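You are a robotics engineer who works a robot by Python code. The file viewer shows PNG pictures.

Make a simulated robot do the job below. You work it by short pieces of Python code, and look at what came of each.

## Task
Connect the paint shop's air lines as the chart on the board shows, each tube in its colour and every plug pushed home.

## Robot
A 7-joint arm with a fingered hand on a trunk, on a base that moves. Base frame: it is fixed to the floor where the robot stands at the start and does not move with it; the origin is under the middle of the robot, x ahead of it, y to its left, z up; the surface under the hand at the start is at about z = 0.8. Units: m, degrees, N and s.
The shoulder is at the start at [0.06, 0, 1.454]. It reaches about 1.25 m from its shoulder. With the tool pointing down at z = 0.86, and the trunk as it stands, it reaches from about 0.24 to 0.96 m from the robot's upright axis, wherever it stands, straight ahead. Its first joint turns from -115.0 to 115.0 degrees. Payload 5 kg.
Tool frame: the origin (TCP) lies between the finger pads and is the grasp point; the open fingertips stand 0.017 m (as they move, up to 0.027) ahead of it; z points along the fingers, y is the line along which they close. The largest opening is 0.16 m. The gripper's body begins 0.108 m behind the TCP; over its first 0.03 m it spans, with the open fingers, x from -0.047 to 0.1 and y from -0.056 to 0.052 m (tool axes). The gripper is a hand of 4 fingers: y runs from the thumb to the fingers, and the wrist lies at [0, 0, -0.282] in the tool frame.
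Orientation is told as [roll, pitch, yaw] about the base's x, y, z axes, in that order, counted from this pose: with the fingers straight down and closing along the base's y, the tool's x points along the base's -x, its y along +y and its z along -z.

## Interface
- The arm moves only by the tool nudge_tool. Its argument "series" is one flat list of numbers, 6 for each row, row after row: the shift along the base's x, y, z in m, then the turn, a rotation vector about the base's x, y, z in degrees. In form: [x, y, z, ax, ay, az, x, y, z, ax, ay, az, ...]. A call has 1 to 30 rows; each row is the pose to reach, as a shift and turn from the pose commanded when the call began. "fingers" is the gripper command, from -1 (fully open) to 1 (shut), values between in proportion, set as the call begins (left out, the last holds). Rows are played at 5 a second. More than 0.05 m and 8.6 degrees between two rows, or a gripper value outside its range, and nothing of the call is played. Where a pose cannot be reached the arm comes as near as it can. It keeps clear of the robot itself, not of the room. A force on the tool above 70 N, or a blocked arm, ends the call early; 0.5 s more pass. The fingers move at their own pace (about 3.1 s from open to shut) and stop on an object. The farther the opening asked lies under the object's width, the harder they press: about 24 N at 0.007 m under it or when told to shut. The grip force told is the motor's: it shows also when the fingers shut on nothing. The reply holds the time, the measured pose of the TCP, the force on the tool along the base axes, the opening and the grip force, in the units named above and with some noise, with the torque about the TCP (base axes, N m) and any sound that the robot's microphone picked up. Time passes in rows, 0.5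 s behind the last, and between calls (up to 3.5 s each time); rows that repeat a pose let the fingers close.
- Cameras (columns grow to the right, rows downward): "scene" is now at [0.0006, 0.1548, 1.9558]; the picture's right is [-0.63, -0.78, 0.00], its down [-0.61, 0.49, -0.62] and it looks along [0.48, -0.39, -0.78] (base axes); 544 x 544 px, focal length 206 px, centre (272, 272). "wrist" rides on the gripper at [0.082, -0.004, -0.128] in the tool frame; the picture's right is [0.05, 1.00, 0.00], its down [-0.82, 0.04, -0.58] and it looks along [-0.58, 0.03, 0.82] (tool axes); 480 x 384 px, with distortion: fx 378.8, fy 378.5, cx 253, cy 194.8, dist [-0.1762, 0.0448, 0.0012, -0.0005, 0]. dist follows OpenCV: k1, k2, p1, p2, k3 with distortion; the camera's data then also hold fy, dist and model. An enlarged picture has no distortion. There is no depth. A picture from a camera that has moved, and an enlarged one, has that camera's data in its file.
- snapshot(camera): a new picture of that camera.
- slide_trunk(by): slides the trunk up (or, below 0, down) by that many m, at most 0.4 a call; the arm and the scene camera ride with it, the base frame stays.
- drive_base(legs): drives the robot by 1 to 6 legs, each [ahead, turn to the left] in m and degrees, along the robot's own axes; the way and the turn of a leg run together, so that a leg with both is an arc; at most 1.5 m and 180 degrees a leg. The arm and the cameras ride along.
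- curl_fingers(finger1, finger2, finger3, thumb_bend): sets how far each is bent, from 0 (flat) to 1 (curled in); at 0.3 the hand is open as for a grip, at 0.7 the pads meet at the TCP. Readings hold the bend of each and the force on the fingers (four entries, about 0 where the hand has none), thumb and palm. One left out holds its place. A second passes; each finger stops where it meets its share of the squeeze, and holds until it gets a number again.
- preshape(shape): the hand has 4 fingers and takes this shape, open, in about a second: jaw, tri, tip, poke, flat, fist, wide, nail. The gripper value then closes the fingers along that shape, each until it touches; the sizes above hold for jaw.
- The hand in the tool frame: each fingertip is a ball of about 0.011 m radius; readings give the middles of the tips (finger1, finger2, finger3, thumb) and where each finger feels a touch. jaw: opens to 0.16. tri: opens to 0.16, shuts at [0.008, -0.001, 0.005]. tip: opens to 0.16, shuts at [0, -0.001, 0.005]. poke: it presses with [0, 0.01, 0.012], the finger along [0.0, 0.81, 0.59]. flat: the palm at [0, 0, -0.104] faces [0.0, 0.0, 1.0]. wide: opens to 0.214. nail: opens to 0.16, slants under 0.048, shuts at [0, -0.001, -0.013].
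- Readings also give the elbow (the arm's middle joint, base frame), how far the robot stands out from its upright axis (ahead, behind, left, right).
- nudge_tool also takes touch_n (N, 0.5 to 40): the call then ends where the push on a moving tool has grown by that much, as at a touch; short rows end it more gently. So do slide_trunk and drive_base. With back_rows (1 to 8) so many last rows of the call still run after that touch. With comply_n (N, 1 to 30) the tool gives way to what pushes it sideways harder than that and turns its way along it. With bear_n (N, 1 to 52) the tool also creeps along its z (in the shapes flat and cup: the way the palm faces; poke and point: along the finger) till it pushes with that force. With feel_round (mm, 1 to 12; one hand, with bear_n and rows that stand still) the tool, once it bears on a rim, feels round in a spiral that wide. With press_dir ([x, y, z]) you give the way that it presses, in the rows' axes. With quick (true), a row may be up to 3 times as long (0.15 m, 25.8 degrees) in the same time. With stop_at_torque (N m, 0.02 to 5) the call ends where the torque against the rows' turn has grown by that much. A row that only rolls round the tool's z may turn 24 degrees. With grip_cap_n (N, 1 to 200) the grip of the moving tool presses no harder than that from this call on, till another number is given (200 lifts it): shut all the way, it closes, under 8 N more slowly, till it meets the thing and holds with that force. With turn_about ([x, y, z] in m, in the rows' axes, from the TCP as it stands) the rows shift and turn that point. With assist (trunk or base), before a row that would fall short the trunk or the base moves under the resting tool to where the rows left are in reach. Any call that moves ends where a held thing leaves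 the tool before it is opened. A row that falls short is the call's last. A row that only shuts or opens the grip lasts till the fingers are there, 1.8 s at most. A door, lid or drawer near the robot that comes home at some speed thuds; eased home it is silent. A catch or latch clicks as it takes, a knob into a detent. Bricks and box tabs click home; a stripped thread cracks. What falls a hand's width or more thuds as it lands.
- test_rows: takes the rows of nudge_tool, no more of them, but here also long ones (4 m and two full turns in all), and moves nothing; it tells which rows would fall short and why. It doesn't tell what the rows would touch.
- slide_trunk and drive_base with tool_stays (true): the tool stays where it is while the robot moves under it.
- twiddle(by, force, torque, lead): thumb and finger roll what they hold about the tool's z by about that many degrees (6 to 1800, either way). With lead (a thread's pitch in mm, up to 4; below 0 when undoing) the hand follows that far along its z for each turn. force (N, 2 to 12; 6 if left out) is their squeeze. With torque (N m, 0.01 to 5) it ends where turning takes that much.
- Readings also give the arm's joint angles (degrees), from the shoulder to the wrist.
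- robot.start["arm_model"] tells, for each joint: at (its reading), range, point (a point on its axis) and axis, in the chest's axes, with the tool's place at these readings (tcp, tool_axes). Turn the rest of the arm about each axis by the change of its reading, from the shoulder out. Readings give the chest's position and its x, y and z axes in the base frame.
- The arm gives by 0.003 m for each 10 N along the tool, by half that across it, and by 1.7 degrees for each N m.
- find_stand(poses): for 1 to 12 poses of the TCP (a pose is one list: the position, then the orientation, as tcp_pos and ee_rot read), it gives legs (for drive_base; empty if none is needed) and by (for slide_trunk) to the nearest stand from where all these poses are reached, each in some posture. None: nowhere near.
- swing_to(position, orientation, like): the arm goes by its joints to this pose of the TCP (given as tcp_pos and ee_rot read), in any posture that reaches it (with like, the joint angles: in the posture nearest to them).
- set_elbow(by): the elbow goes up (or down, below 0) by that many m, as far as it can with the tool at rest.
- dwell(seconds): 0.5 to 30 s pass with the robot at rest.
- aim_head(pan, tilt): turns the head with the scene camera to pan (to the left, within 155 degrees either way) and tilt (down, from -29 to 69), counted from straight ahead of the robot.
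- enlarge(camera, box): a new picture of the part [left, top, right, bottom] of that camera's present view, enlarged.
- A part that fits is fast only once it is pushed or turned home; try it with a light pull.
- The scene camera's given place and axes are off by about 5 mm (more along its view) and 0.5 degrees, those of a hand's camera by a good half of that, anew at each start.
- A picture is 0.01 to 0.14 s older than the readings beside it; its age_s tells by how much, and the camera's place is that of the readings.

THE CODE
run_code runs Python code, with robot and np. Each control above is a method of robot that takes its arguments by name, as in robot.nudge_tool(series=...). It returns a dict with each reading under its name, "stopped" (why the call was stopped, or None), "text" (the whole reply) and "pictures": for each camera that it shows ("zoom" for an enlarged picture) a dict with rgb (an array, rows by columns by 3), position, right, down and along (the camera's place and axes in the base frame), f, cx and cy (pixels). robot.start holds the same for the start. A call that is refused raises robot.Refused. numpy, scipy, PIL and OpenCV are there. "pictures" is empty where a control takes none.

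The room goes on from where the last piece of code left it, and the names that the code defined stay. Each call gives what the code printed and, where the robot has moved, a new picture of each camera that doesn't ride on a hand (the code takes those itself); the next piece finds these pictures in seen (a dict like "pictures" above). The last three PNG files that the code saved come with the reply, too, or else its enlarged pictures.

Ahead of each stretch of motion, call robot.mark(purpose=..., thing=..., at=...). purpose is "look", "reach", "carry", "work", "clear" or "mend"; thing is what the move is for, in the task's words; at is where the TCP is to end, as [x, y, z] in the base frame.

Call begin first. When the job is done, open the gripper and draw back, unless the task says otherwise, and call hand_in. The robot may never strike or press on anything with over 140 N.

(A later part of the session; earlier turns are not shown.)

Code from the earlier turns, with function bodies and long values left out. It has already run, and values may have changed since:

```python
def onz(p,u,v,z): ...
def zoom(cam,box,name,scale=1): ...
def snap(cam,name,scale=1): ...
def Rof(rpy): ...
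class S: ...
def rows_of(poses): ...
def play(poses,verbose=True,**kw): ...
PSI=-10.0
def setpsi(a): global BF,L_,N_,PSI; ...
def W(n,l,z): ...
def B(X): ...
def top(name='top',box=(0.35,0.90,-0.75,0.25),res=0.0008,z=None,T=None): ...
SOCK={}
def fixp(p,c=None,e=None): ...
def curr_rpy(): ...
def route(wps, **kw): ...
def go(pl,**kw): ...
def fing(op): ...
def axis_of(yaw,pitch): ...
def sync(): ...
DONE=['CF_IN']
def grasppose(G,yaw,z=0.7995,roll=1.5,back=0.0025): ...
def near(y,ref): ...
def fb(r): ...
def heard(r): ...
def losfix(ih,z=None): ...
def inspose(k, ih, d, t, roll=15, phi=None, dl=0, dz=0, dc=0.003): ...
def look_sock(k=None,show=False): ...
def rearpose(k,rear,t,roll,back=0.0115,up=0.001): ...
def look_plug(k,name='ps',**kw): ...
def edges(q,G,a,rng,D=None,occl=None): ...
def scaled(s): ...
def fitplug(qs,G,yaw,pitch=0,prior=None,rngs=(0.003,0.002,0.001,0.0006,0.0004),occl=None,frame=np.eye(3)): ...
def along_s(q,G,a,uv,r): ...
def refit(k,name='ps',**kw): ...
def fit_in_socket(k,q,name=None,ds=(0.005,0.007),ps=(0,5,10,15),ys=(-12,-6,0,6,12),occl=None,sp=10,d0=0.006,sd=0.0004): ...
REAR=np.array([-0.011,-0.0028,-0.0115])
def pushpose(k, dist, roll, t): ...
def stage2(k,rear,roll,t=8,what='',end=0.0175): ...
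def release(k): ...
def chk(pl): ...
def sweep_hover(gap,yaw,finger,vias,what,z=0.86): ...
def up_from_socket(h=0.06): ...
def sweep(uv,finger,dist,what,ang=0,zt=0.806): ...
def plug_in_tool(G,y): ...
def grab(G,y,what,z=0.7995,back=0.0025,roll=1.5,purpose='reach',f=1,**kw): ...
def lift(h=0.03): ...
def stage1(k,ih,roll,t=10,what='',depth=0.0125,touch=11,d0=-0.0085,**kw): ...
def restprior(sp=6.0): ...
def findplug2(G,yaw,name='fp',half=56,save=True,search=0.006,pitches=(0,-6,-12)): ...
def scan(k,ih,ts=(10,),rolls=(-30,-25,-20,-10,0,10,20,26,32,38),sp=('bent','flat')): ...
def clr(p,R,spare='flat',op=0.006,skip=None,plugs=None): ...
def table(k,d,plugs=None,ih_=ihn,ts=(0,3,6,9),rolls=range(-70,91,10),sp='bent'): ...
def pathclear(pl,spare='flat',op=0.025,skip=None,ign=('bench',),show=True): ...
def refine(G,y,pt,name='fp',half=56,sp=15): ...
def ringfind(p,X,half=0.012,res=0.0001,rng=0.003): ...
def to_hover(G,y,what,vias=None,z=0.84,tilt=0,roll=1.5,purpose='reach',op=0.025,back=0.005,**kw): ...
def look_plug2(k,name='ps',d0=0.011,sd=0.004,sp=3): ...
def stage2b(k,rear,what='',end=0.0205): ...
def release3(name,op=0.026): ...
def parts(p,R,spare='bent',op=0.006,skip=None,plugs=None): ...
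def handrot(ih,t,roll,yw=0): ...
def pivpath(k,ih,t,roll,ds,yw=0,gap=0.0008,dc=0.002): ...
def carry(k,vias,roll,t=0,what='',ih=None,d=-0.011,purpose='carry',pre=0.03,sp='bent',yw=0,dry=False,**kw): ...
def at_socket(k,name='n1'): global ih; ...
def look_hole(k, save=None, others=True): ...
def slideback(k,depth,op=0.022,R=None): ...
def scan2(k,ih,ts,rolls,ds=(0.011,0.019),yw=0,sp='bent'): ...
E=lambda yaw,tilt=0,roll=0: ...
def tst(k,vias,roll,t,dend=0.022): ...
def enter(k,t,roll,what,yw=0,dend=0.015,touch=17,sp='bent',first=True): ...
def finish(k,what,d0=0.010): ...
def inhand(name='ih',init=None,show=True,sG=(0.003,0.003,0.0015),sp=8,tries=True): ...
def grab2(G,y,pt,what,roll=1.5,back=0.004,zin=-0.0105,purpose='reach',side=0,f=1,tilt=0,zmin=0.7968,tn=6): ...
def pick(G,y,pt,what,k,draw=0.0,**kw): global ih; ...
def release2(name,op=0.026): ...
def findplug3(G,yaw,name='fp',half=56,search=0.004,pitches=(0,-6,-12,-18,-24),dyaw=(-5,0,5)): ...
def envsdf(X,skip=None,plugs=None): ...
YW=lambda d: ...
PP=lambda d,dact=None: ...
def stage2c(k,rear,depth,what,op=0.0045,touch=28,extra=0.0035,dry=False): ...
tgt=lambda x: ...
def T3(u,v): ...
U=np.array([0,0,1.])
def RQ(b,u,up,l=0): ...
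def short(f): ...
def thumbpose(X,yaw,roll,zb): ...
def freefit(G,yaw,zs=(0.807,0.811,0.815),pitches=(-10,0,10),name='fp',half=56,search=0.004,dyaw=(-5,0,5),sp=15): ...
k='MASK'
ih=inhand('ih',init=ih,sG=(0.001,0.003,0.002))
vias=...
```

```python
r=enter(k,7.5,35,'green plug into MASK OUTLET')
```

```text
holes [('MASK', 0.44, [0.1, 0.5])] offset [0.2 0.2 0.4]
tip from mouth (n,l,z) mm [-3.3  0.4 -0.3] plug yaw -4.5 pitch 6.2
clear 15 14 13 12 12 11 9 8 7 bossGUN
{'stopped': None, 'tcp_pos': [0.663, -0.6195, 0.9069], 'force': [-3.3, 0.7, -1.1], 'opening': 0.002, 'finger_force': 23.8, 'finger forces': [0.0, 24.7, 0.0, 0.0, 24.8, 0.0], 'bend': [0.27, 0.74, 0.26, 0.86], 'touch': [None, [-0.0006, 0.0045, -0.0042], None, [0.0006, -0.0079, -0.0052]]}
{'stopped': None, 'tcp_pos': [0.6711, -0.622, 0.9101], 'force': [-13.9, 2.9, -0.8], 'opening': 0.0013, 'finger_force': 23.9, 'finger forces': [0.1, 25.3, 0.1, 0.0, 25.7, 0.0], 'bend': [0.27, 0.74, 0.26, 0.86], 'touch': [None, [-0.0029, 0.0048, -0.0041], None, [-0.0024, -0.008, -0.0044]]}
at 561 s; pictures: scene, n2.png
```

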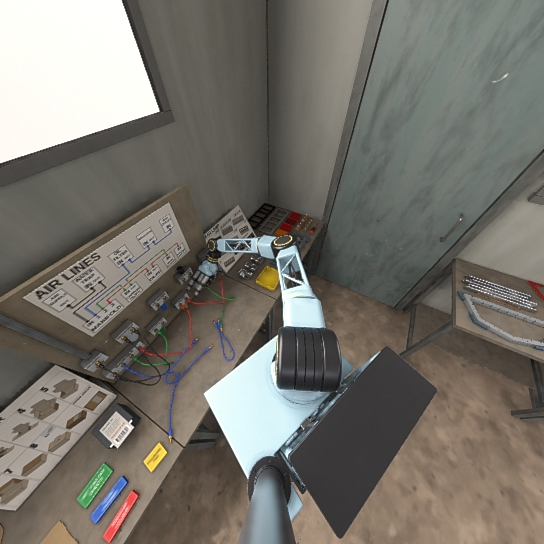

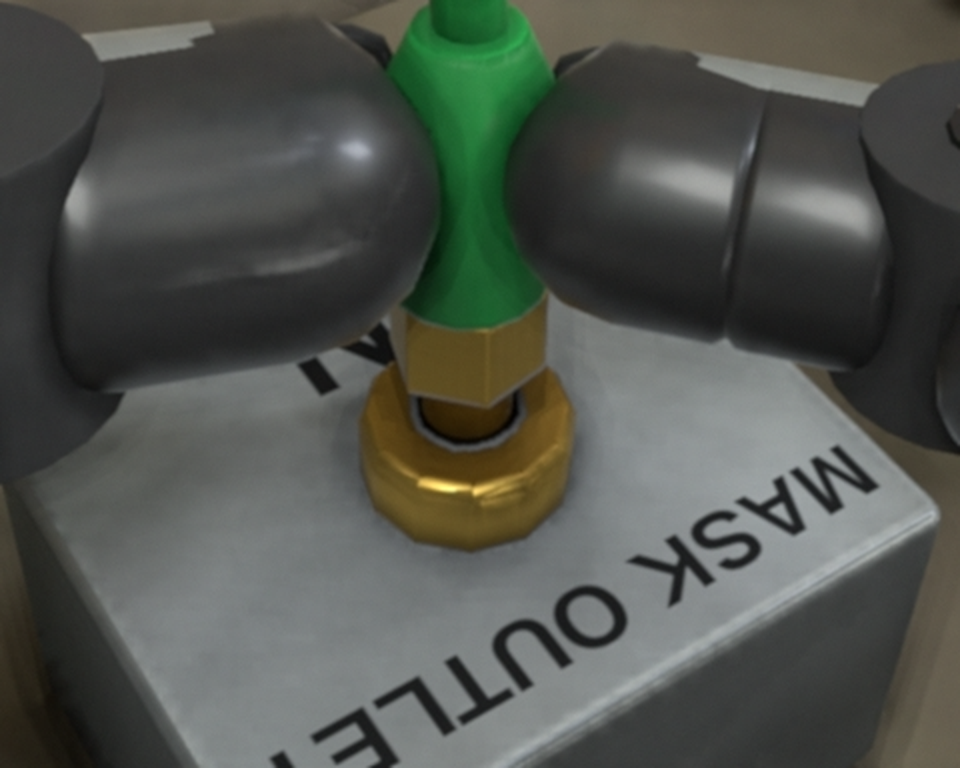

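```python
print(short(finish)); print(short(slideback)); print(REAR)
REAR0=REAR.copy()
REARC=np.array([-0.0018,-0.0012,-0.0122])
def back2(k,d0,op=0.021):
    global REAR
    REAR=REARC
    try:
        slideback(k,d0,op=op)
        p=S.p.copy(); sync(); S.off=S.p-p
        dep,rear=look_plug2(k,d0=d0)
    finally: REAR=REAR0
    ax=SOCK[k]-N_*(0.0502-dep)
    print('rear-axis (n,l,z)',((B(rear)-B(ax))*1000).round(1))
    return dep,rear
def press2(k,dep,rear,what,touch=30,over=0.0075):
    R=S.R.copy()
    ax=SOCK[k]-N_*(0.0502-dep)
    p0=rear-R@REARC
    robot.mark(purpose='work',thing=what,at=list(map(float,p0+N_*(0.018-dep+0.003))))
    r=play([(p0,R)]*3,fingers=1,verbose=False); print(fb(r))
    t=r.get('touch')
    if r['stopped'] or r['opening']<0.0015 or not t or t[1] is None or t[3] is None:
        print('check first'); zoom('wrist',(140,160,330,312),'n2',2); return r
    d=ax-rear; d-=N_*(d@N_); d*=0.85
    n=int(round((0.018-dep+over)/0.001))
    pl=[(p0+d*min(1,i/2)+N_*0.001*max(0,i-1),R) for i in range(1,n+2)]
    pathclear(pl,'bent',0.005,skip=k,ign=())
    r=play(pl,touch_n=touch,verbose=False); print(fb(r)); heard(r)
    zoom('wrist',(140,160,330,312),'n2',2)
    return r
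robot.mark(purpose='work',thing='green plug into MASK OUTLET',at=list(map(float,SOCK[k]-N_*0.035)))
dep,rear=back2(k,0.0098)
```

```text
slideback k, d0 () ->r; S p copy () ->pc; sync () S p pc - S ->off; look_plug2 k, d0 ('d0',) ()  ->d, rear; S R T rear S p - @ ->rt; d 0.0065 bool(<) J abs rt 1 [] REAR 1 [] - () 0.003 bool(>) J abs rt 2 [] REAR 2 [] - () 0.003 bool(>) J print 'check first' () None stage2b k, rear what () ->r; zoom 'wrist' B0 (140, 160, 330, 312)  'n2' 2 () r 
R J S R copy () J R ->R; SOCK k [] N_ 0.0502 depth - * - np array B0 (0, 0, -0.001)  () + ->rear, rear; N_ 0.002 * - R REAR @ - ->p; S p copy () ->p0; p0 N_ 0.003 * - S R B2 p0 N_ 0.005 * - S R B2 B2 plan p, R B2 B1 0.009 3 p0 N_ 0.005 * - S R B2 ('step', 'astep', 'start') () + ->pl; pathclear pl 2 None  'flat' op, k () ('skip', 'ign') () play pl fing op () False ('fingers', 'verbose') () ->r; print fb r () () heard r () r 
[-0.011  -0.0028 -0.0115]
clear 7 11 13 plugSAND
{'stopped': None, 'tcp_pos': [0.6588, -0.616, 0.9045], 'force': [0.2, 0.5, 0.2], 'opening': 0.0233, 'finger_force': 0.1, 'finger forces': [0.1, 0.0, 0.1, 0.0, 0.0, 0.0], 'bend': [0.03, 0.7, 0.03, 0.55], 'touch': None}
MASK depth 9.4 mm yaw -0.7 pitch 2.7 inl 1.00 score 39
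rear in tool [ -3.3  -1.7 -10.8]
rear-axis (n,l,z) [ 0.1  0.3 -2.3]
at 562 s; pictures: scene, ps.png
```

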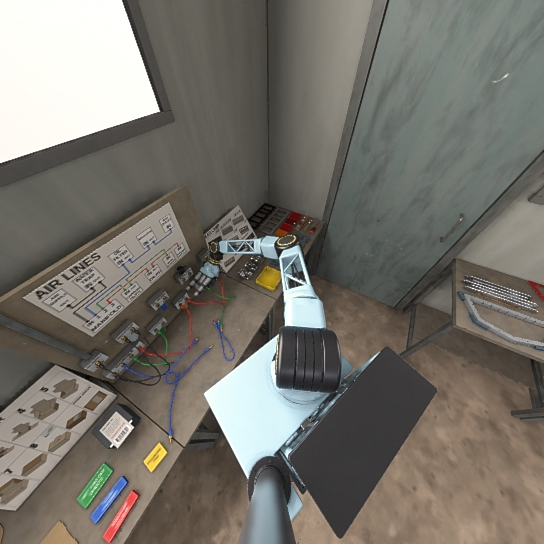

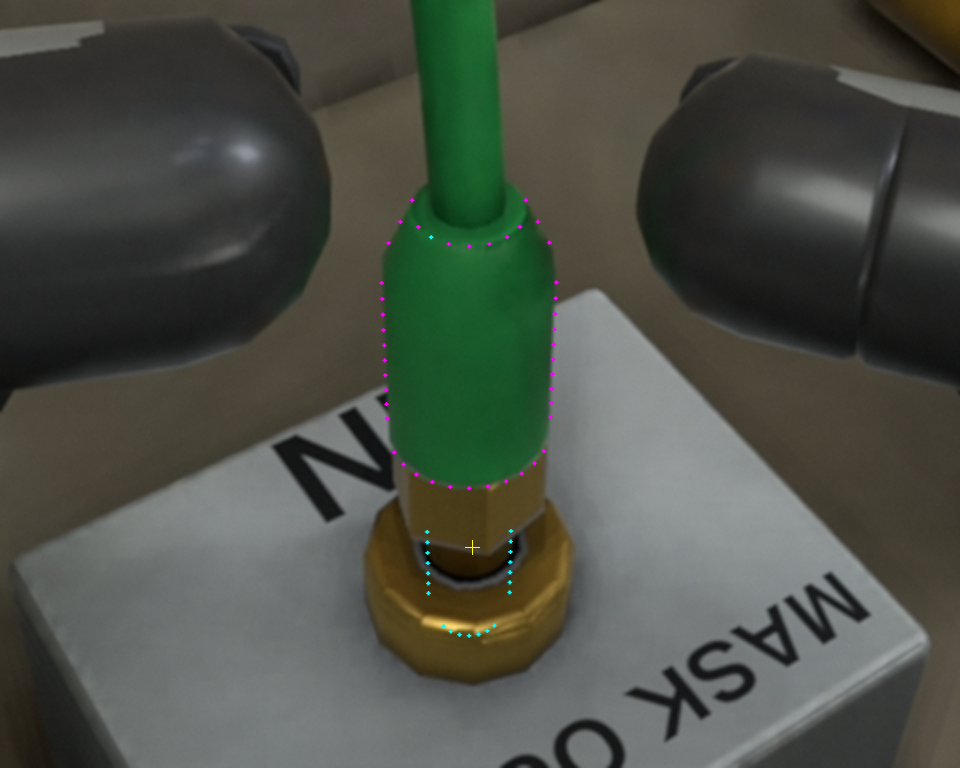

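```python
r=press2(k,dep,rear,'green plug into MASK OUTLET')
```

```text
{'stopped': None, 'tcp_pos': [0.6588, -0.6158, 0.903], 'force': [-1.0, 1.1, -0.9], 'opening': 0.0048, 'finger_force': 21.7, 'finger forces': [0.0, 6.7, 0.0, 0.0, 5.9, 0.0], 'bend': [0.05, 0.74, 0.05, 0.59], 'touch': [None, [-0.0032, 0.0026, -0.0123], None, [-0.0042, -0.0065, -0.0125]]}
clear 14 14 14 13 13 12 12 12 12 11 11 10 9 8 7 6 5 boxGUN
{'stopped': None, 'tcp_pos': [0.6662, -0.6176, 0.9053], 'force': [-27.0, 6.4, 1.5], 'opening': 0.0029, 'finger_force': 24.1, 'finger forces': [0.1, 22.8, 0.1, 0.1, 20.7, 0.0], 'bend': [0.27, 0.75, 0.16, 0.87], 'touch': [None, [-0.0023, 0.0044, -0.0125], None, [-0.0024, -0.0065, -0.0137]]}
['heard: snap']
at 567 s; pictures: scene, n2.png
```

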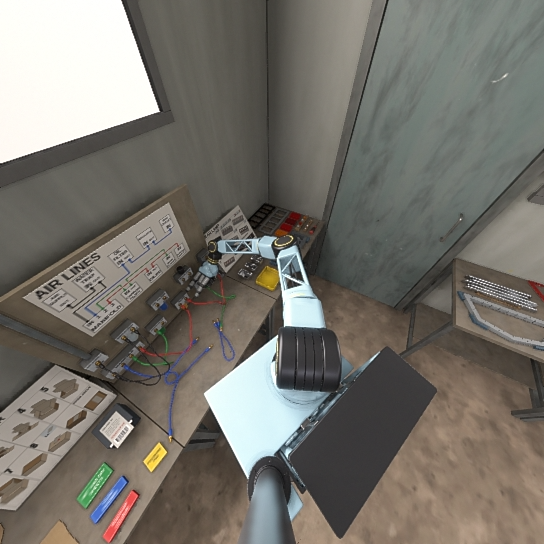

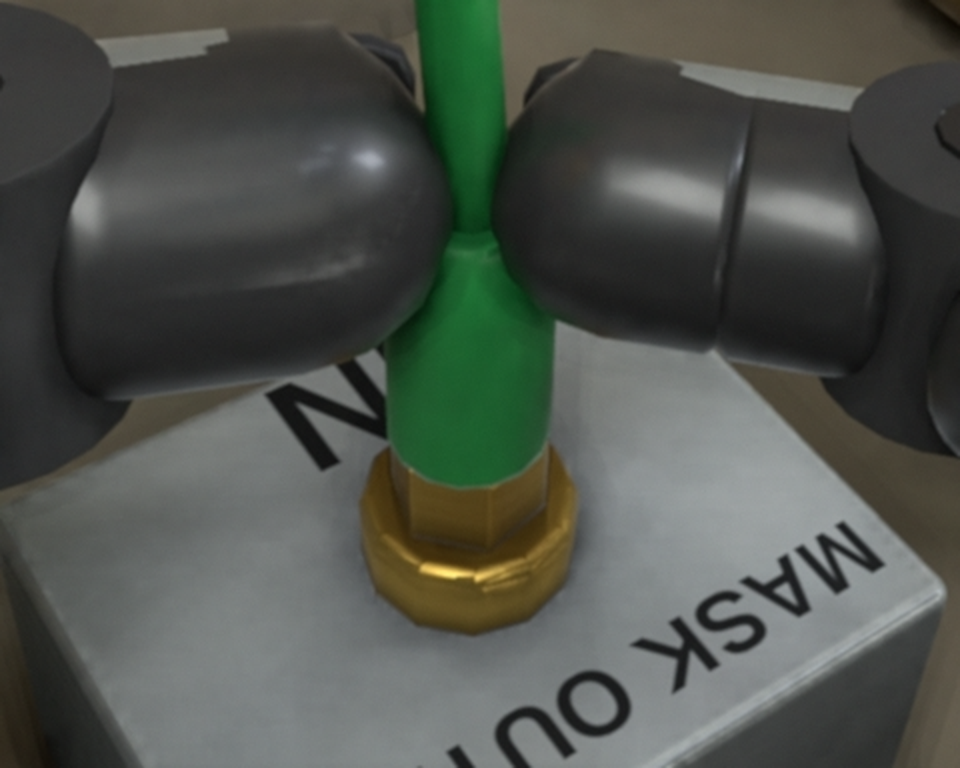

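```python
DONE.append('MASK')
release3('green plug in MASK OUTLET')
top('t0',box=(0.38,0.74,-0.70,-0.15),res=0.0005)
print(B(S.p),curr_rpy(),S.last['joint angles'],S.last["joints allow a turn about the tool's z of"])
```

```text
{'stopped': None, 'tcp_pos': [0.6481, -0.6277, 0.9231], 'force': [-1.2, 0.2, -0.3], 'opening': 0.0263, 'finger_force': 0.2, 'finger forces': [0.1, 0.0, 0.0, 0.0, 0.1, 0.0], 'bend': [0.01, 0.69, 0.02, 0.54], 'touch': None}
[ 0.7451 -0.5116  0.9206] [ 35.1847  -5.5839 -13.2861] [45.2, 103.1, 71.5, 69.7, -57.6, 62.4, -99.0] [330.0, -20.0]
at 568 s; pictures: scene, t0.png
```

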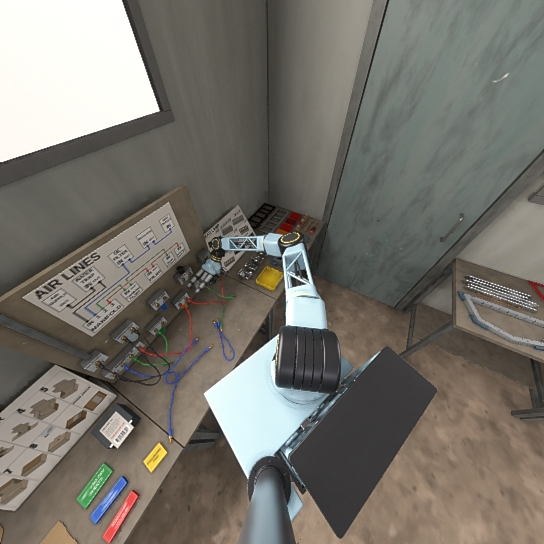

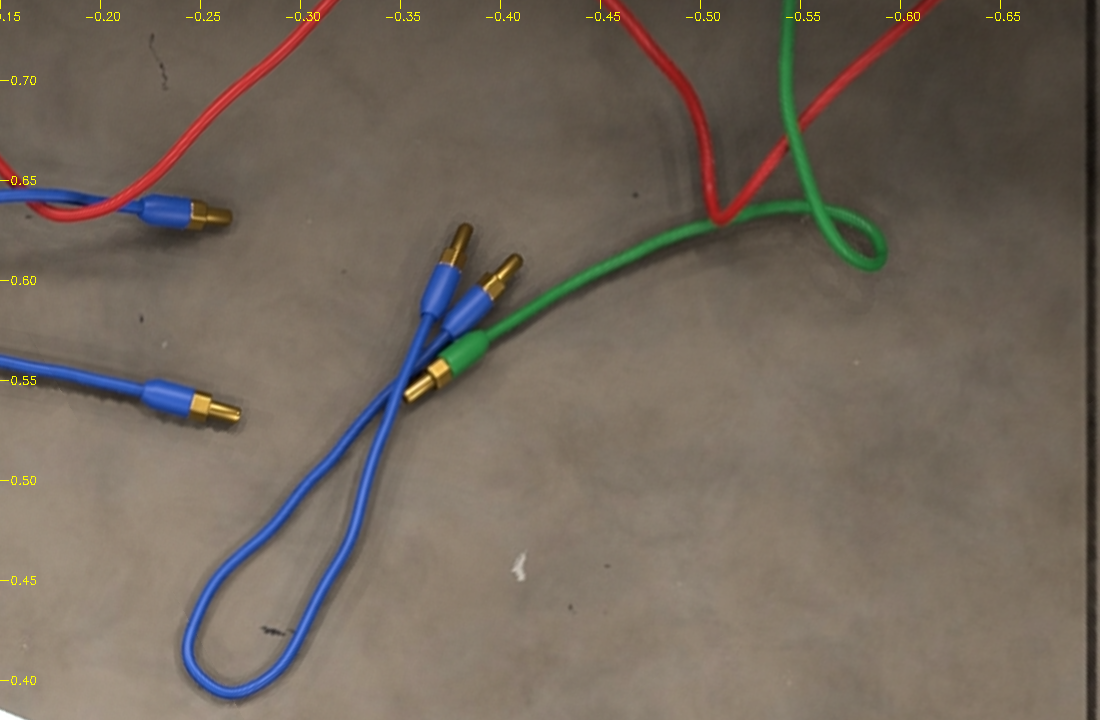

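```python
sync()
def tryyaw(X,yaw,z=0.80,roll=1.5):
    vias=[(W(0.68,-0.52,0.98),E(-3,-5,28)),(W(0.56,-0.47,0.98),E(yaw*0.45,0,8)),(W(X[0],X[1],0.9),E(yaw*0.9,0,roll)),(W(X[0],X[1],z),E(yaw,0,roll))]
    pl=route(vias,step=0.06,astep=14)
    r=robot.test_rows(series=rows_of(pl))
    return len(pl),r['text'][:300]
for yaw in (80,100,115,130,-200,-220,-235):
    try: print(yaw,tryyaw((0.50,-0.40),yaw))
    except Exception as e: print(yaw,e)
```

```text
80 (10, 'every row is in reach\nfingertips at the last pose, as now bent (base frame): [[0.3, -0.461, 0.819], [0.405, -0.466, 0.812], [0.321, -0.405, 0.818], [0.452, -0.483, 0.813]]')
100 (11, 'every row is in reach\nfingertips at the last pose, as now bent (base frame): [[0.303, -0.505, 0.819], [0.404, -0.475, 0.812], [0.304, -0.445, 0.818], [0.454, -0.474, 0.813]]')
115 (12, 'every row is in reach\nfingertips at the last pose, as now bent (base frame): [[0.315, -0.536, 0.819], [0.404, -0.481, 0.812], [0.3, -0.478, 0.818], [0.453, -0.467, 0.813]]')
130 (13, 'every row is in reach\nfingertips at the last pose, as now bent (base frame): [[0.335, -0.563, 0.819], [0.407, -0.486, 0.812], [0.306, -0.511, 0.818], [0.45, -0.461, 0.813]]')
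-200 (17, 'every row is in reach\nfingertips at the last pose, as now bent (base frame): [[0.392, -0.597, 0.819], [0.416, -0.495, 0.812], [0.34, -0.567, 0.818], [0.44, -0.451, 0.813]]')
-220 (18, 'every row is in reach\nfingertips at the last pose, as now bent (base frame): [[0.352, -0.578, 0.819], [0.409, -0.49, 0.812], [0.314, -0.532, 0.818], [0.447, -0.457, 0.813]]')
-235 (19, 'every row is in reach\nfingertips at the last pose, as now bent (base frame): [[0.328, -0.555, 0.819], [0.406, -0.485, 0.812], [0.303, -0.5, 0.818], [0.451, -0.463, 0.813]]')
at 568 s; pictures: scene
```

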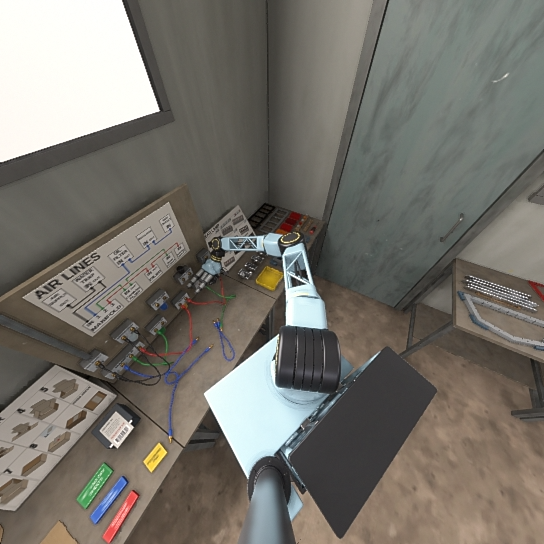

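```python
sync()
p1,e1=thumbpose(W(0.618,-0.447,0.81),112,9,0.835)
vias=[(W(0.69,-0.525,0.975),E(-3,-5,30)),(W(0.58,-0.50,0.99),E(45,0,15)),(p1+U*0.06,E(100,0,9))]
pl=route(vias+[(p1,e1)],step=0.042,astep=8.3,blend=0.03)
ok=chk(pl); print(len(pl),ok); pathclear(pl,'flat',0.05)
if ok:
    robot.mark(purpose='reach',thing='green tube, to draw its second plug clear',at=list(map(float,p1)))
    r=go(pl,fingers=fing(0.066))
    sync(); q=snap('wrist','n1',2)
    top('t0')
```

```text
18 True
clear 5 44 68 78 88 97 107 118 119 108 96 84 76 73 75 78 71 73 plugSAND
{'stopped': None, 'clock': 572.2, 'tcp_pos': [0.4942, -0.5501, 0.8536], 'ee_rot': [9.4, 0.3, 102.6], 'force': [-0.7, 0.4, 0.5], 'moment': [0.0, 0.0, -0.01], 'opening': 0.0656, 'finger_force': 0.0, 'joint angles': [40.2, 92.5, 53.6, 101.2, -97.6, 63.8, -160.7]}
at 572 s; pictures: scene, n1.png, t0.png
```

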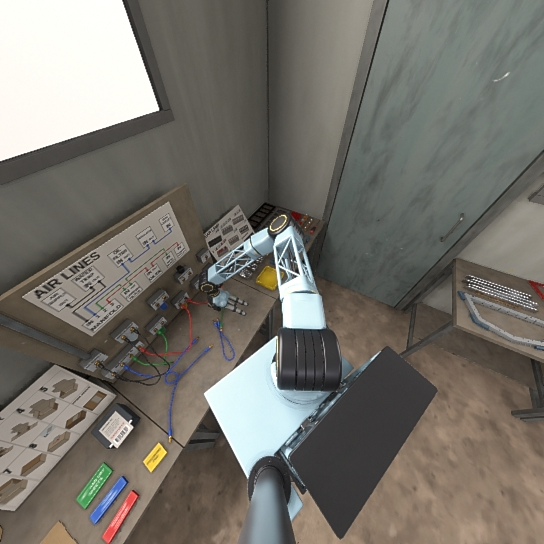

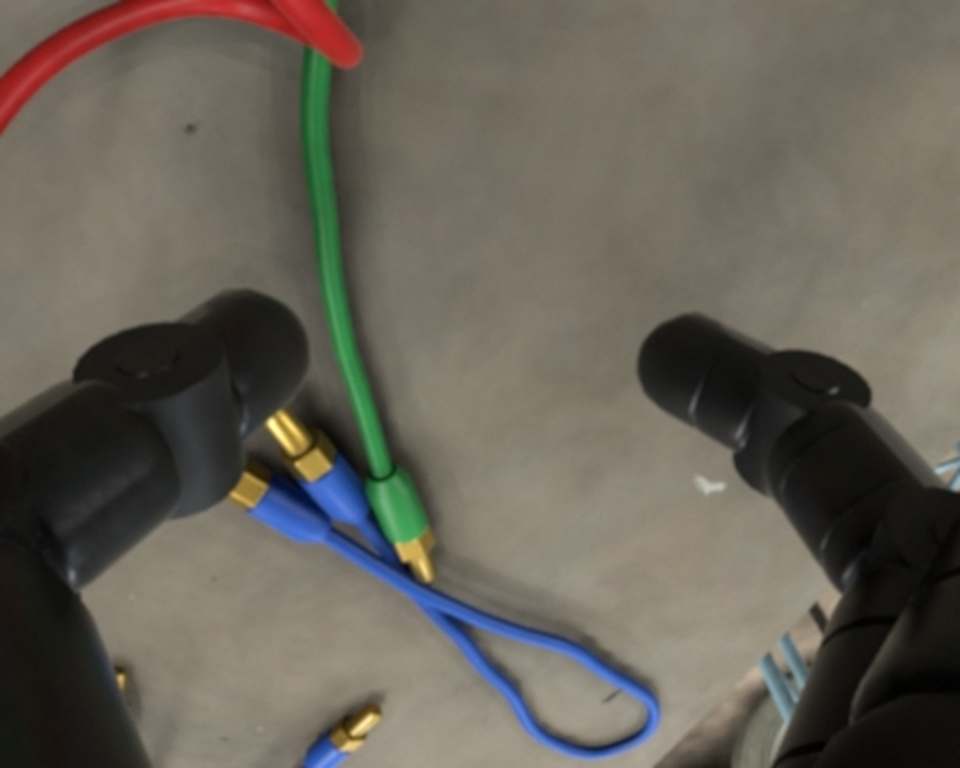

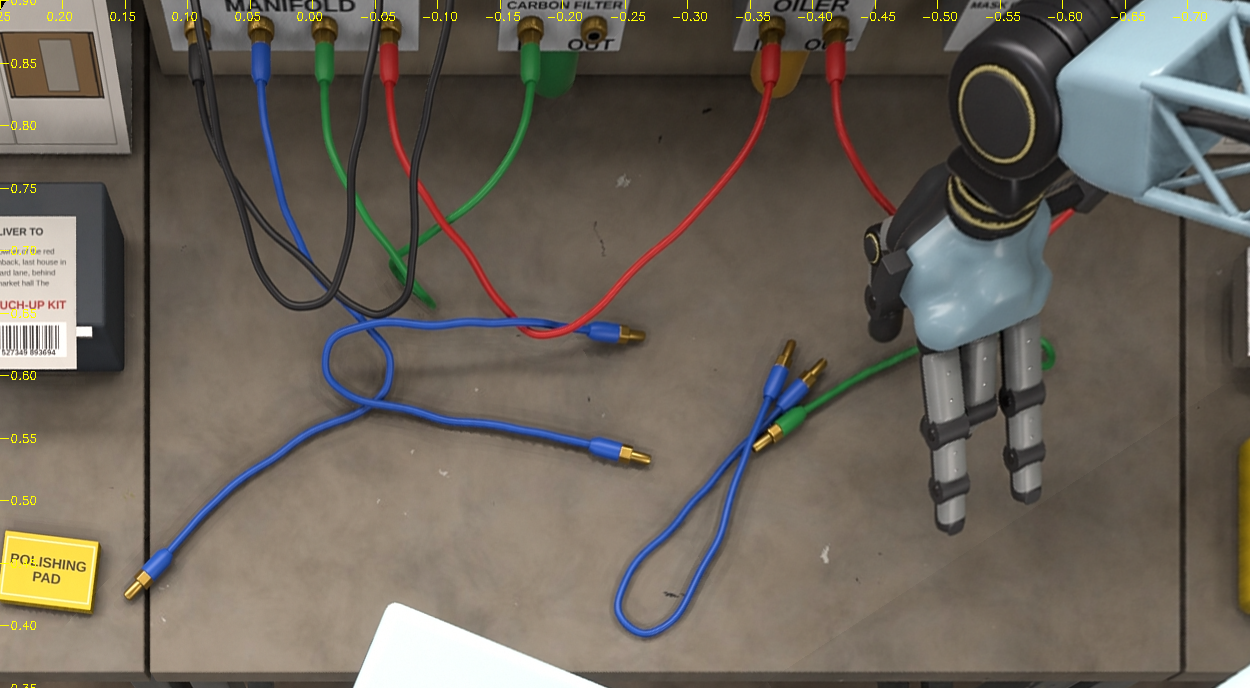

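```python
base=fixp(sync())
print([B(onz(base,u/2,v/2,0.805)).round(4).tolist() for u,v in [(322,200),(335,300),(358,400),(275,415)]])
pa,e=thumbpose(W(0.616,-0.441,0.81),112,9,0.8033)
pb,e2=thumbpose(W(0.512,-0.447,0.81),110,9,0.8033)
robot.mark(purpose='work',thing='green tube, to draw its second plug clear',at=list(map(float,pb)))
pl=route([(pa+np.array([0,0,0.015]),e),(pa,e),(pb,e2)],step=0.012,blend=0.003)
r=go(pl,verbose=False); print(fb(r),heard(r))
sync(); q=snap('wrist','n1',2)
top('t0')
```

```text
[[0.6129, -0.4634, 0.805], [0.6016, -0.4388, 0.805], [0.5861, -0.4109, 0.805], [0.6064, -0.3988, 0.805]]
{'stopped': None, 'tcp_pos': [0.3874, -0.5342, 0.8226], 'force': [1.6, -0.7, 2.3], 'opening': 0.066, 'finger_force': 0.1, 'finger forces': [0.0, 0.0, 0.0, 0.0, 1.3, 0.0], 'bend': [0.01, 0.54, 0.02, 0.47], 'touch': [None, None, None, [0.0019, -0.0499, 0.0141]]} None
at 575 s; pictures: scene, n1.png, t0.png
```

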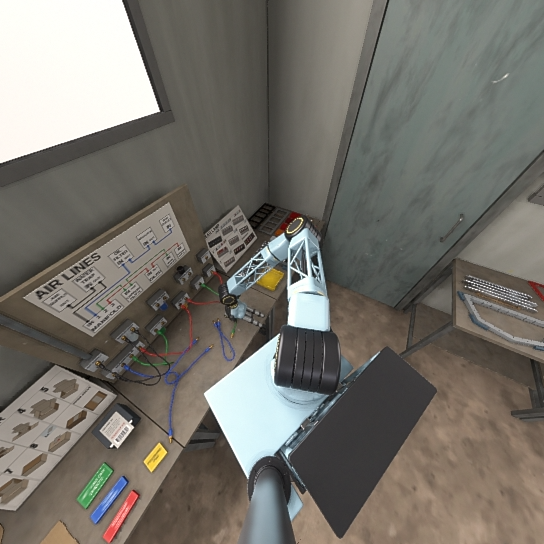

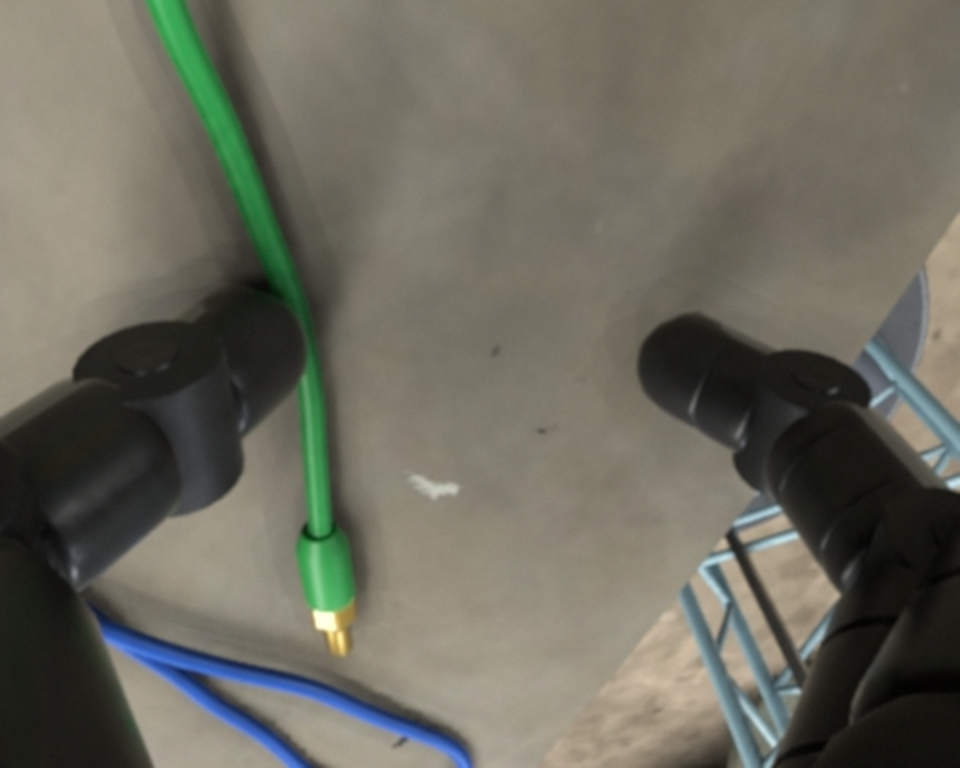

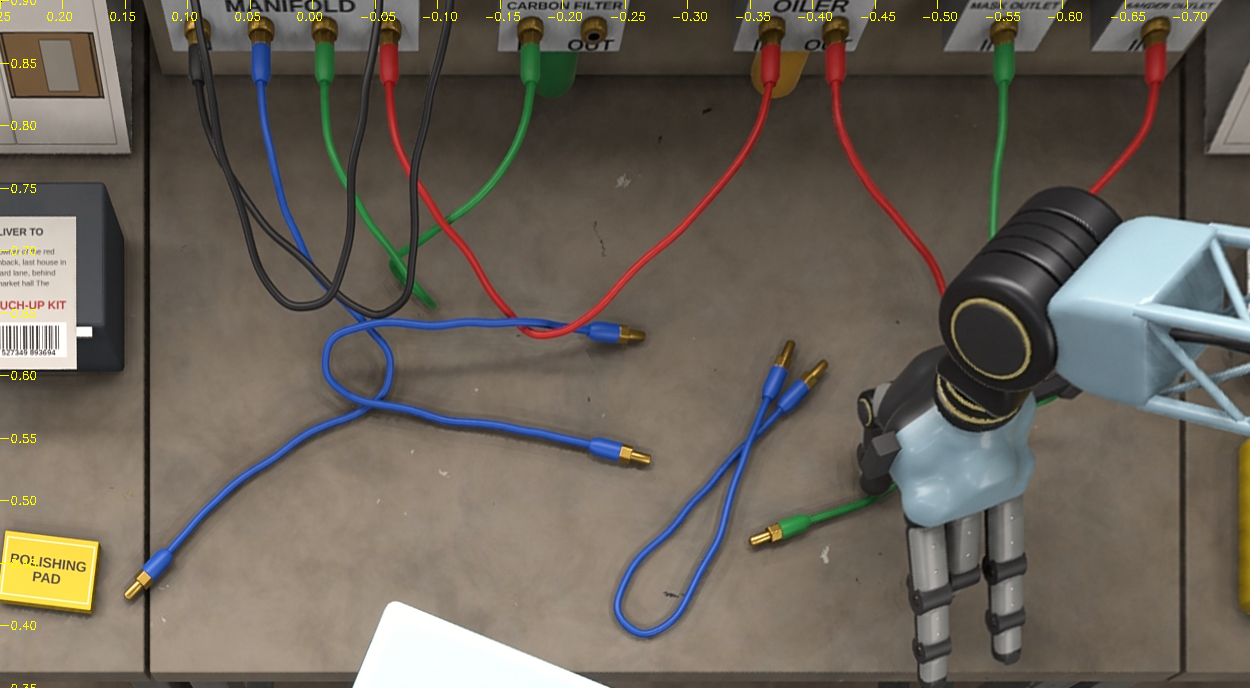

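```python
sync()
G=T3(794,526); y=PSI+108
k='CF_OUT'
to_hover(G,y,'green tube, plug for CARBON FILTER OUT',vias=[(S.p+U*0.022+(W(0.0,0.01,0)-W(0,0,0)),curr_rpy())],z=0.838)
G,y,pt=findplug3(G,y)
```

```text
clear 178 169 167 167 169 plugOIL_OUT
5 {'stopped': None, 'clock': 576.8, 'tcp_pos': [0.4041, -0.4645, 0.8392], 'ee_rot': [2.2, -0.3, 98.4], 'force': [-0.5, 0.3, -0.4], 'moment': [0.01, -0.02, -0.01], 'opening': 0.0258, 'finger_force': 0.0, 'joint angles': [47.8, 94.7, 49.3, 119.2, -115.3, 59.7, -140.0]}
plug [ 0.4842 -0.3878  0.8075] yaw 103.0 pitch -2.0 inl 0.00 score 0
at 577 s; pictures: scene, n1.png, fp.png
```

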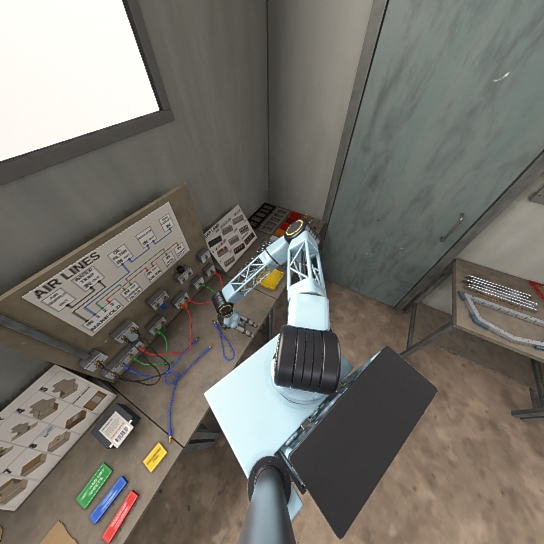

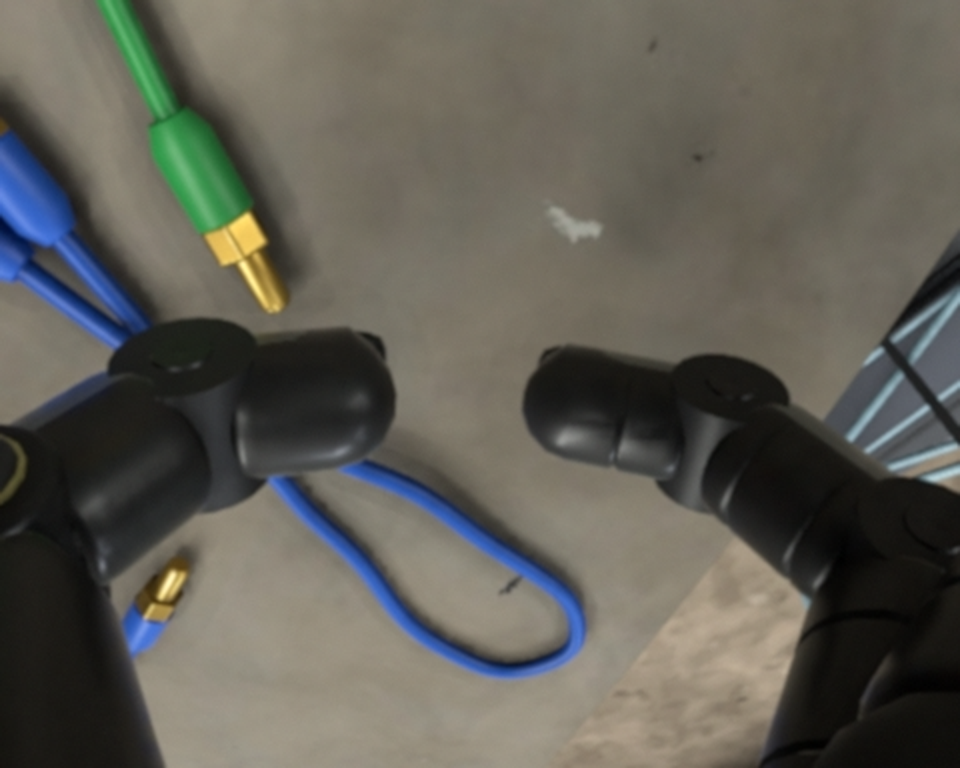

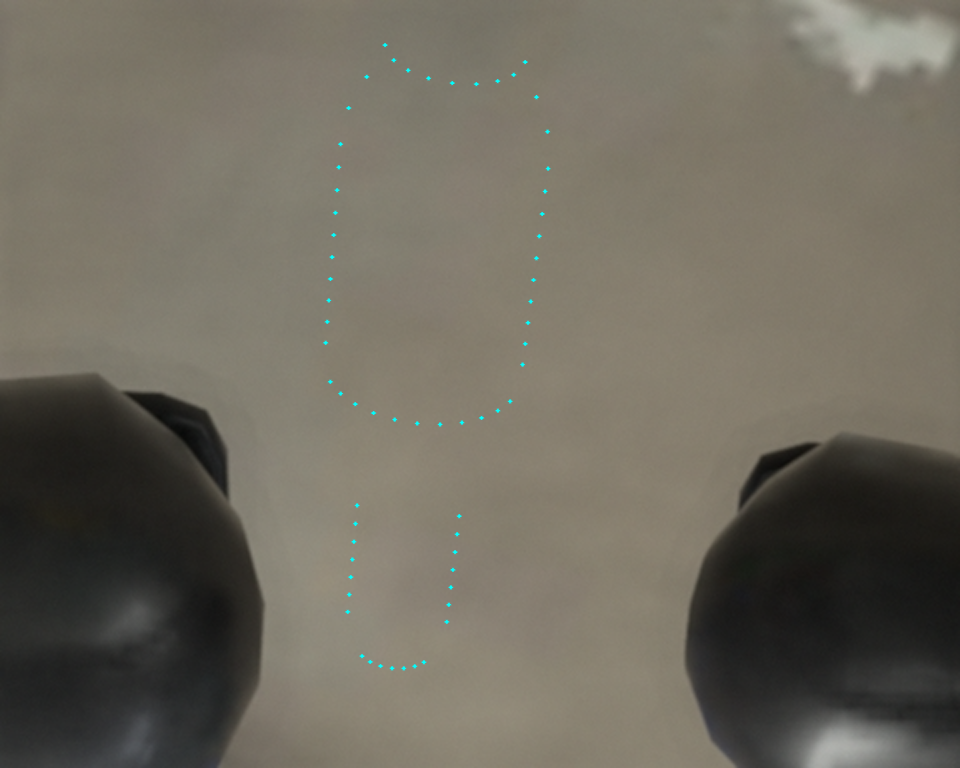

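```python
top('t0',box=(0.38,0.74,-0.70,-0.15),res=0.0005)
base=fixp(sync())
for nm,u,v in [('g',200,170),('gtip',275,308),('a2',30,185),('a2rear',62,238),('a1rear',22,268),('cross',140,335)]:
    print(nm,B(onz(base,u/2,v/2,0.807)).round(4))
```

```text
g [ 0.5442 -0.3978  0.807 ]
gtip [ 0.5215 -0.3691  0.807 ]
a2 [ 0.5819 -0.3828  0.807 ]
a2rear [ 0.5736 -0.3716  0.807 ]
a1rear [ 0.5832 -0.3605  0.807 ]
cross [ 0.5526 -0.3507  0.807 ]
at 577 s; pictures: t0.png
```

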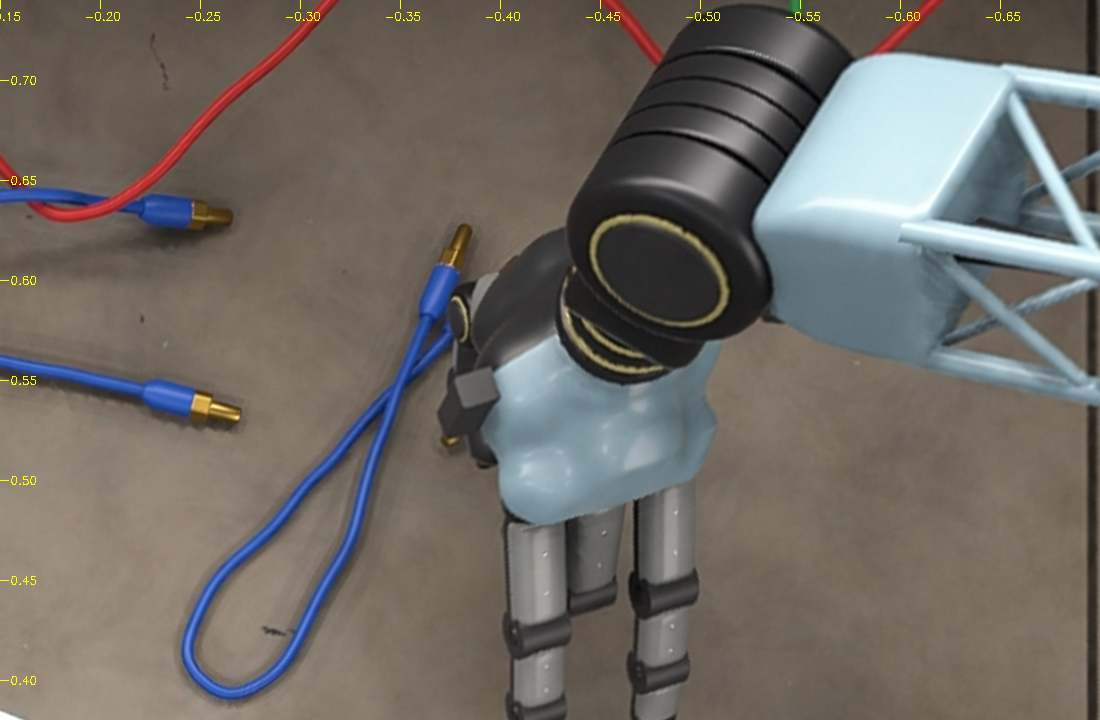

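```python
base=fixp(sync())
print([B(onz(base,u/2,v/2,0.806)).round(4).tolist() for u,v in [(110,5),(135,55),(165,115)]])
yawb=122
a_=axis_of(PSI+yawb,0); lat=axis_of(PSI+yawb+90,0)
Pa=W(0.5790,-0.4500,0.8005)
e=E(yawb,0,1.5)
Pb=Pa+lat*0.052+a_*0.022
pl=route([(Pa+U*0.028,e),(Pa+U*0.012,e),(Pa,e),(Pa+lat*0.02+a_*0.002,e),(Pb,e)],step=0.014,astep=6,blend=0.004)
ok=chk(pl); print(len(pl),ok)
if ok:
    robot.mark(purpose='mend',thing='green tube, plug for CARBON FILTER OUT',at=list(map(float,Pb)))
    r=go(pl,touch_n=12,verbose=False); print(fb(r))
    sync(); snap('wrist','n1',2)
```

```text
[[0.5686, -0.4265, 0.806], [0.562, -0.418, 0.806], [0.5539, -0.4073, 0.806]]
16 True
{'stopped': None, 'tcp_pos': [0.4387, -0.5428, 0.802], 'force': [0.2, 0.1, -1.3], 'opening': 0.0243, 'finger_force': 0.1, 'finger forces': [0.0, 0.0, 0.0, 0.0, 0.1, 0.2], 'bend': [0.01, 0.69, 0.02, 0.54], 'touch': None}
at 585 s; pictures: scene, n1.png
```

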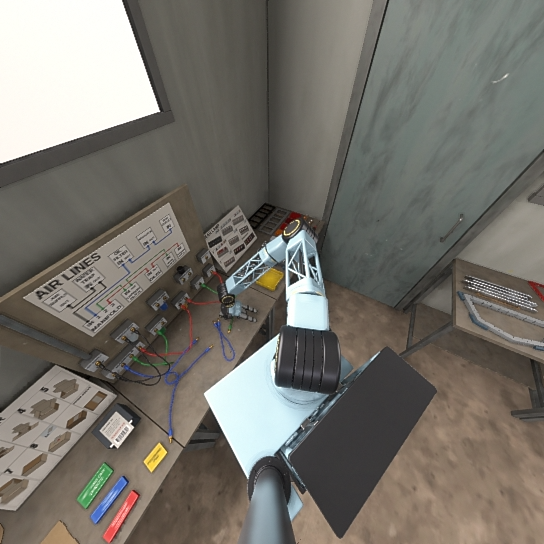

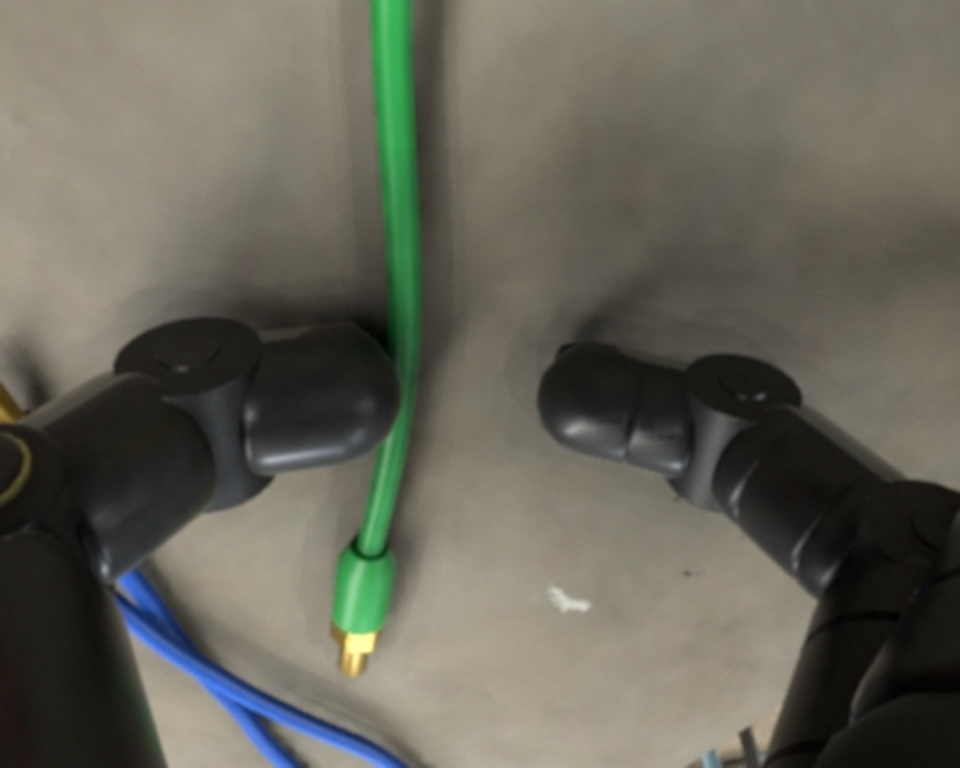

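```python
base=fixp(sync())
G0=onz(base,364/2,595/2,0.8075); print(B(G0),B(S.p),S.R.T@(G0-S.p))
G,y,pt=findplug3(G0,PSI+105,half=45)
print(S.R.T@(G-S.p))
```

```text
[ 0.5095 -0.3911  0.8075] [ 0.5224 -0.4599  0.801 ] [-0.0652 -0.0251 -0.0074]
plug [ 0.5108 -0.3936  0.8074] yaw 112.3 pitch -0.9 inl 0.95 score 57
[-0.0624 -0.0249 -0.0073]
at 585 s; pictures: fp.png
```

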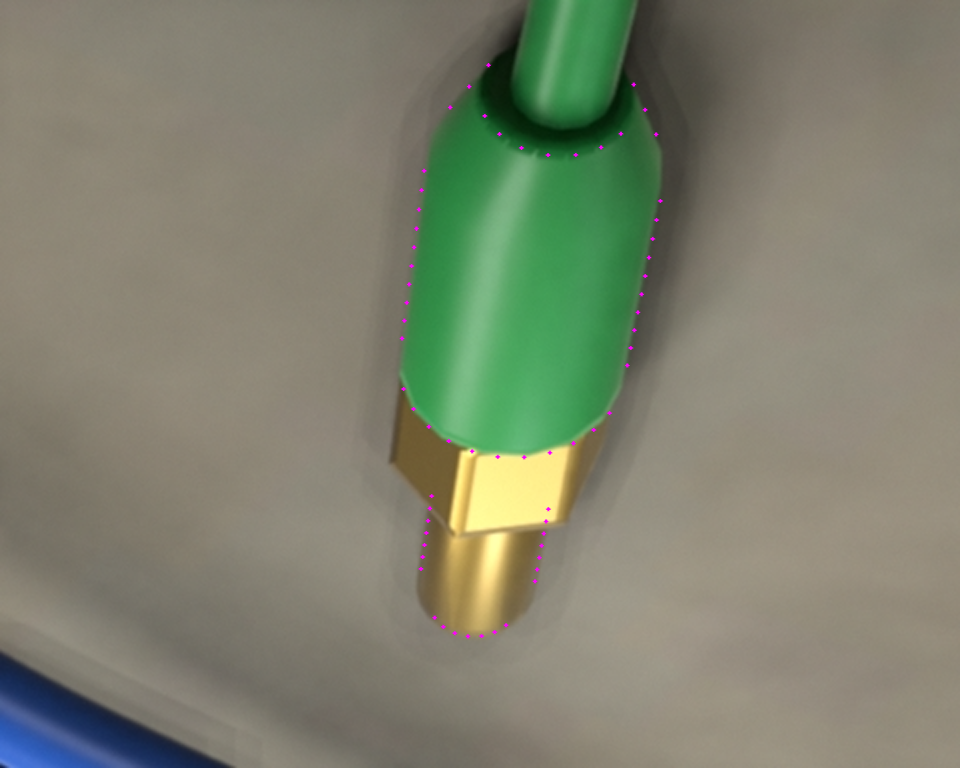

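```python
sync()
e=E(123,0,1.5); R=Rof(e)
p=G-R@np.array([-0.005,-0.015,-0.007]); p[2]=0.8003
pl=route([(p,e)],step=0.012,astep=4)
robot.mark(purpose='reach',thing='green tube, plug for CARBON FILTER OUT',at=list(map(float,p)))
r=go(pl,verbose=False); print(fb(r))
sync(); snap('wrist','n1',2)
```

```text
{'stopped': None, 'tcp_pos': [0.426, -0.484, 0.8009], 'force': [-0.1, 0.8, 0.0], 'opening': 0.0243, 'finger_force': 0.0, 'finger forces': [0.1, 0.0, 0.0, 0.0, 0.0, 0.0], 'bend': [0.01, 0.69, 0.02, 0.54], 'touch': None}
at 587 s; pictures: scene, n1.png
```

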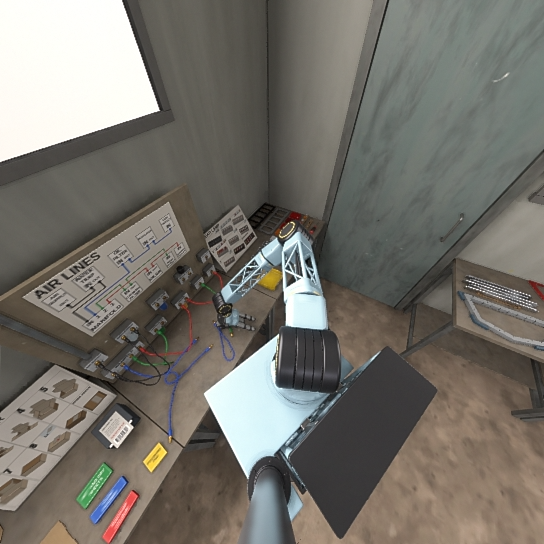

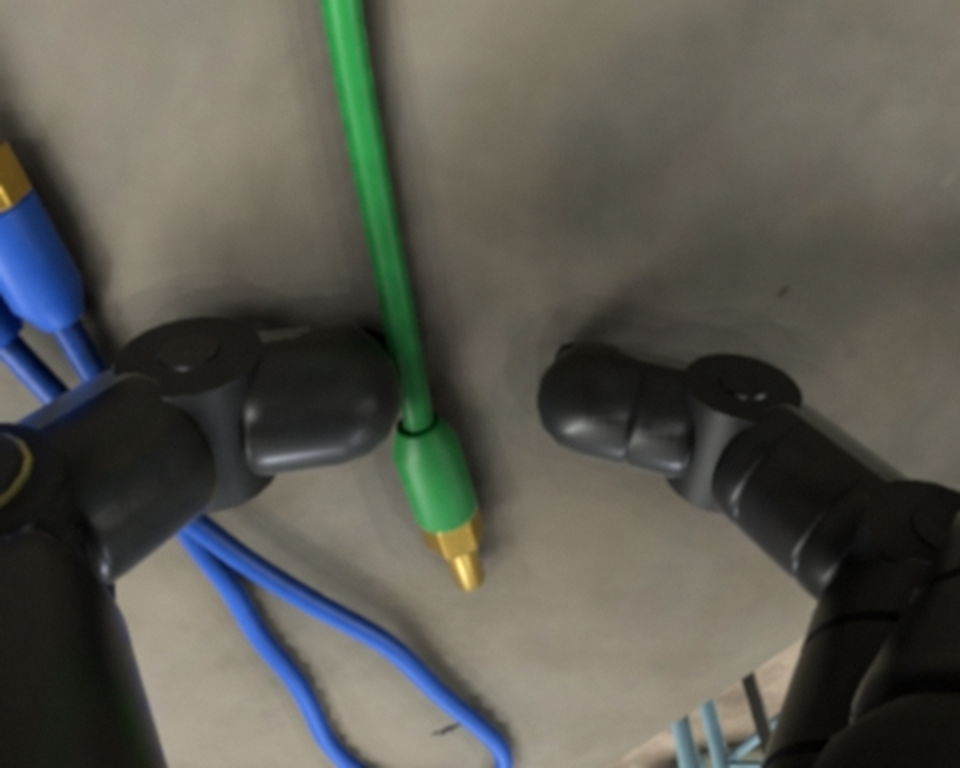

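```python
base=fixp(sync())
G0=onz(base,437/2,482/2,0.8075); print(B(G0),B(S.p),S.R.T@(G0-S.p))
G,y,pt=findplug3(G0,PSI+135,half=48)
print(S.R.T@(G-S.p))
```

```text
[ 0.4931 -0.379   0.8075] [ 0.5019 -0.4056  0.8004] [-0.0271 -0.007  -0.0072]
plug [ 0.4944 -0.38    0.8075] yaw 136.8 pitch -0.6 inl 0.95 score 56
[-0.0256 -0.0076 -0.0072]
at 587 s; pictures: fp.png
```

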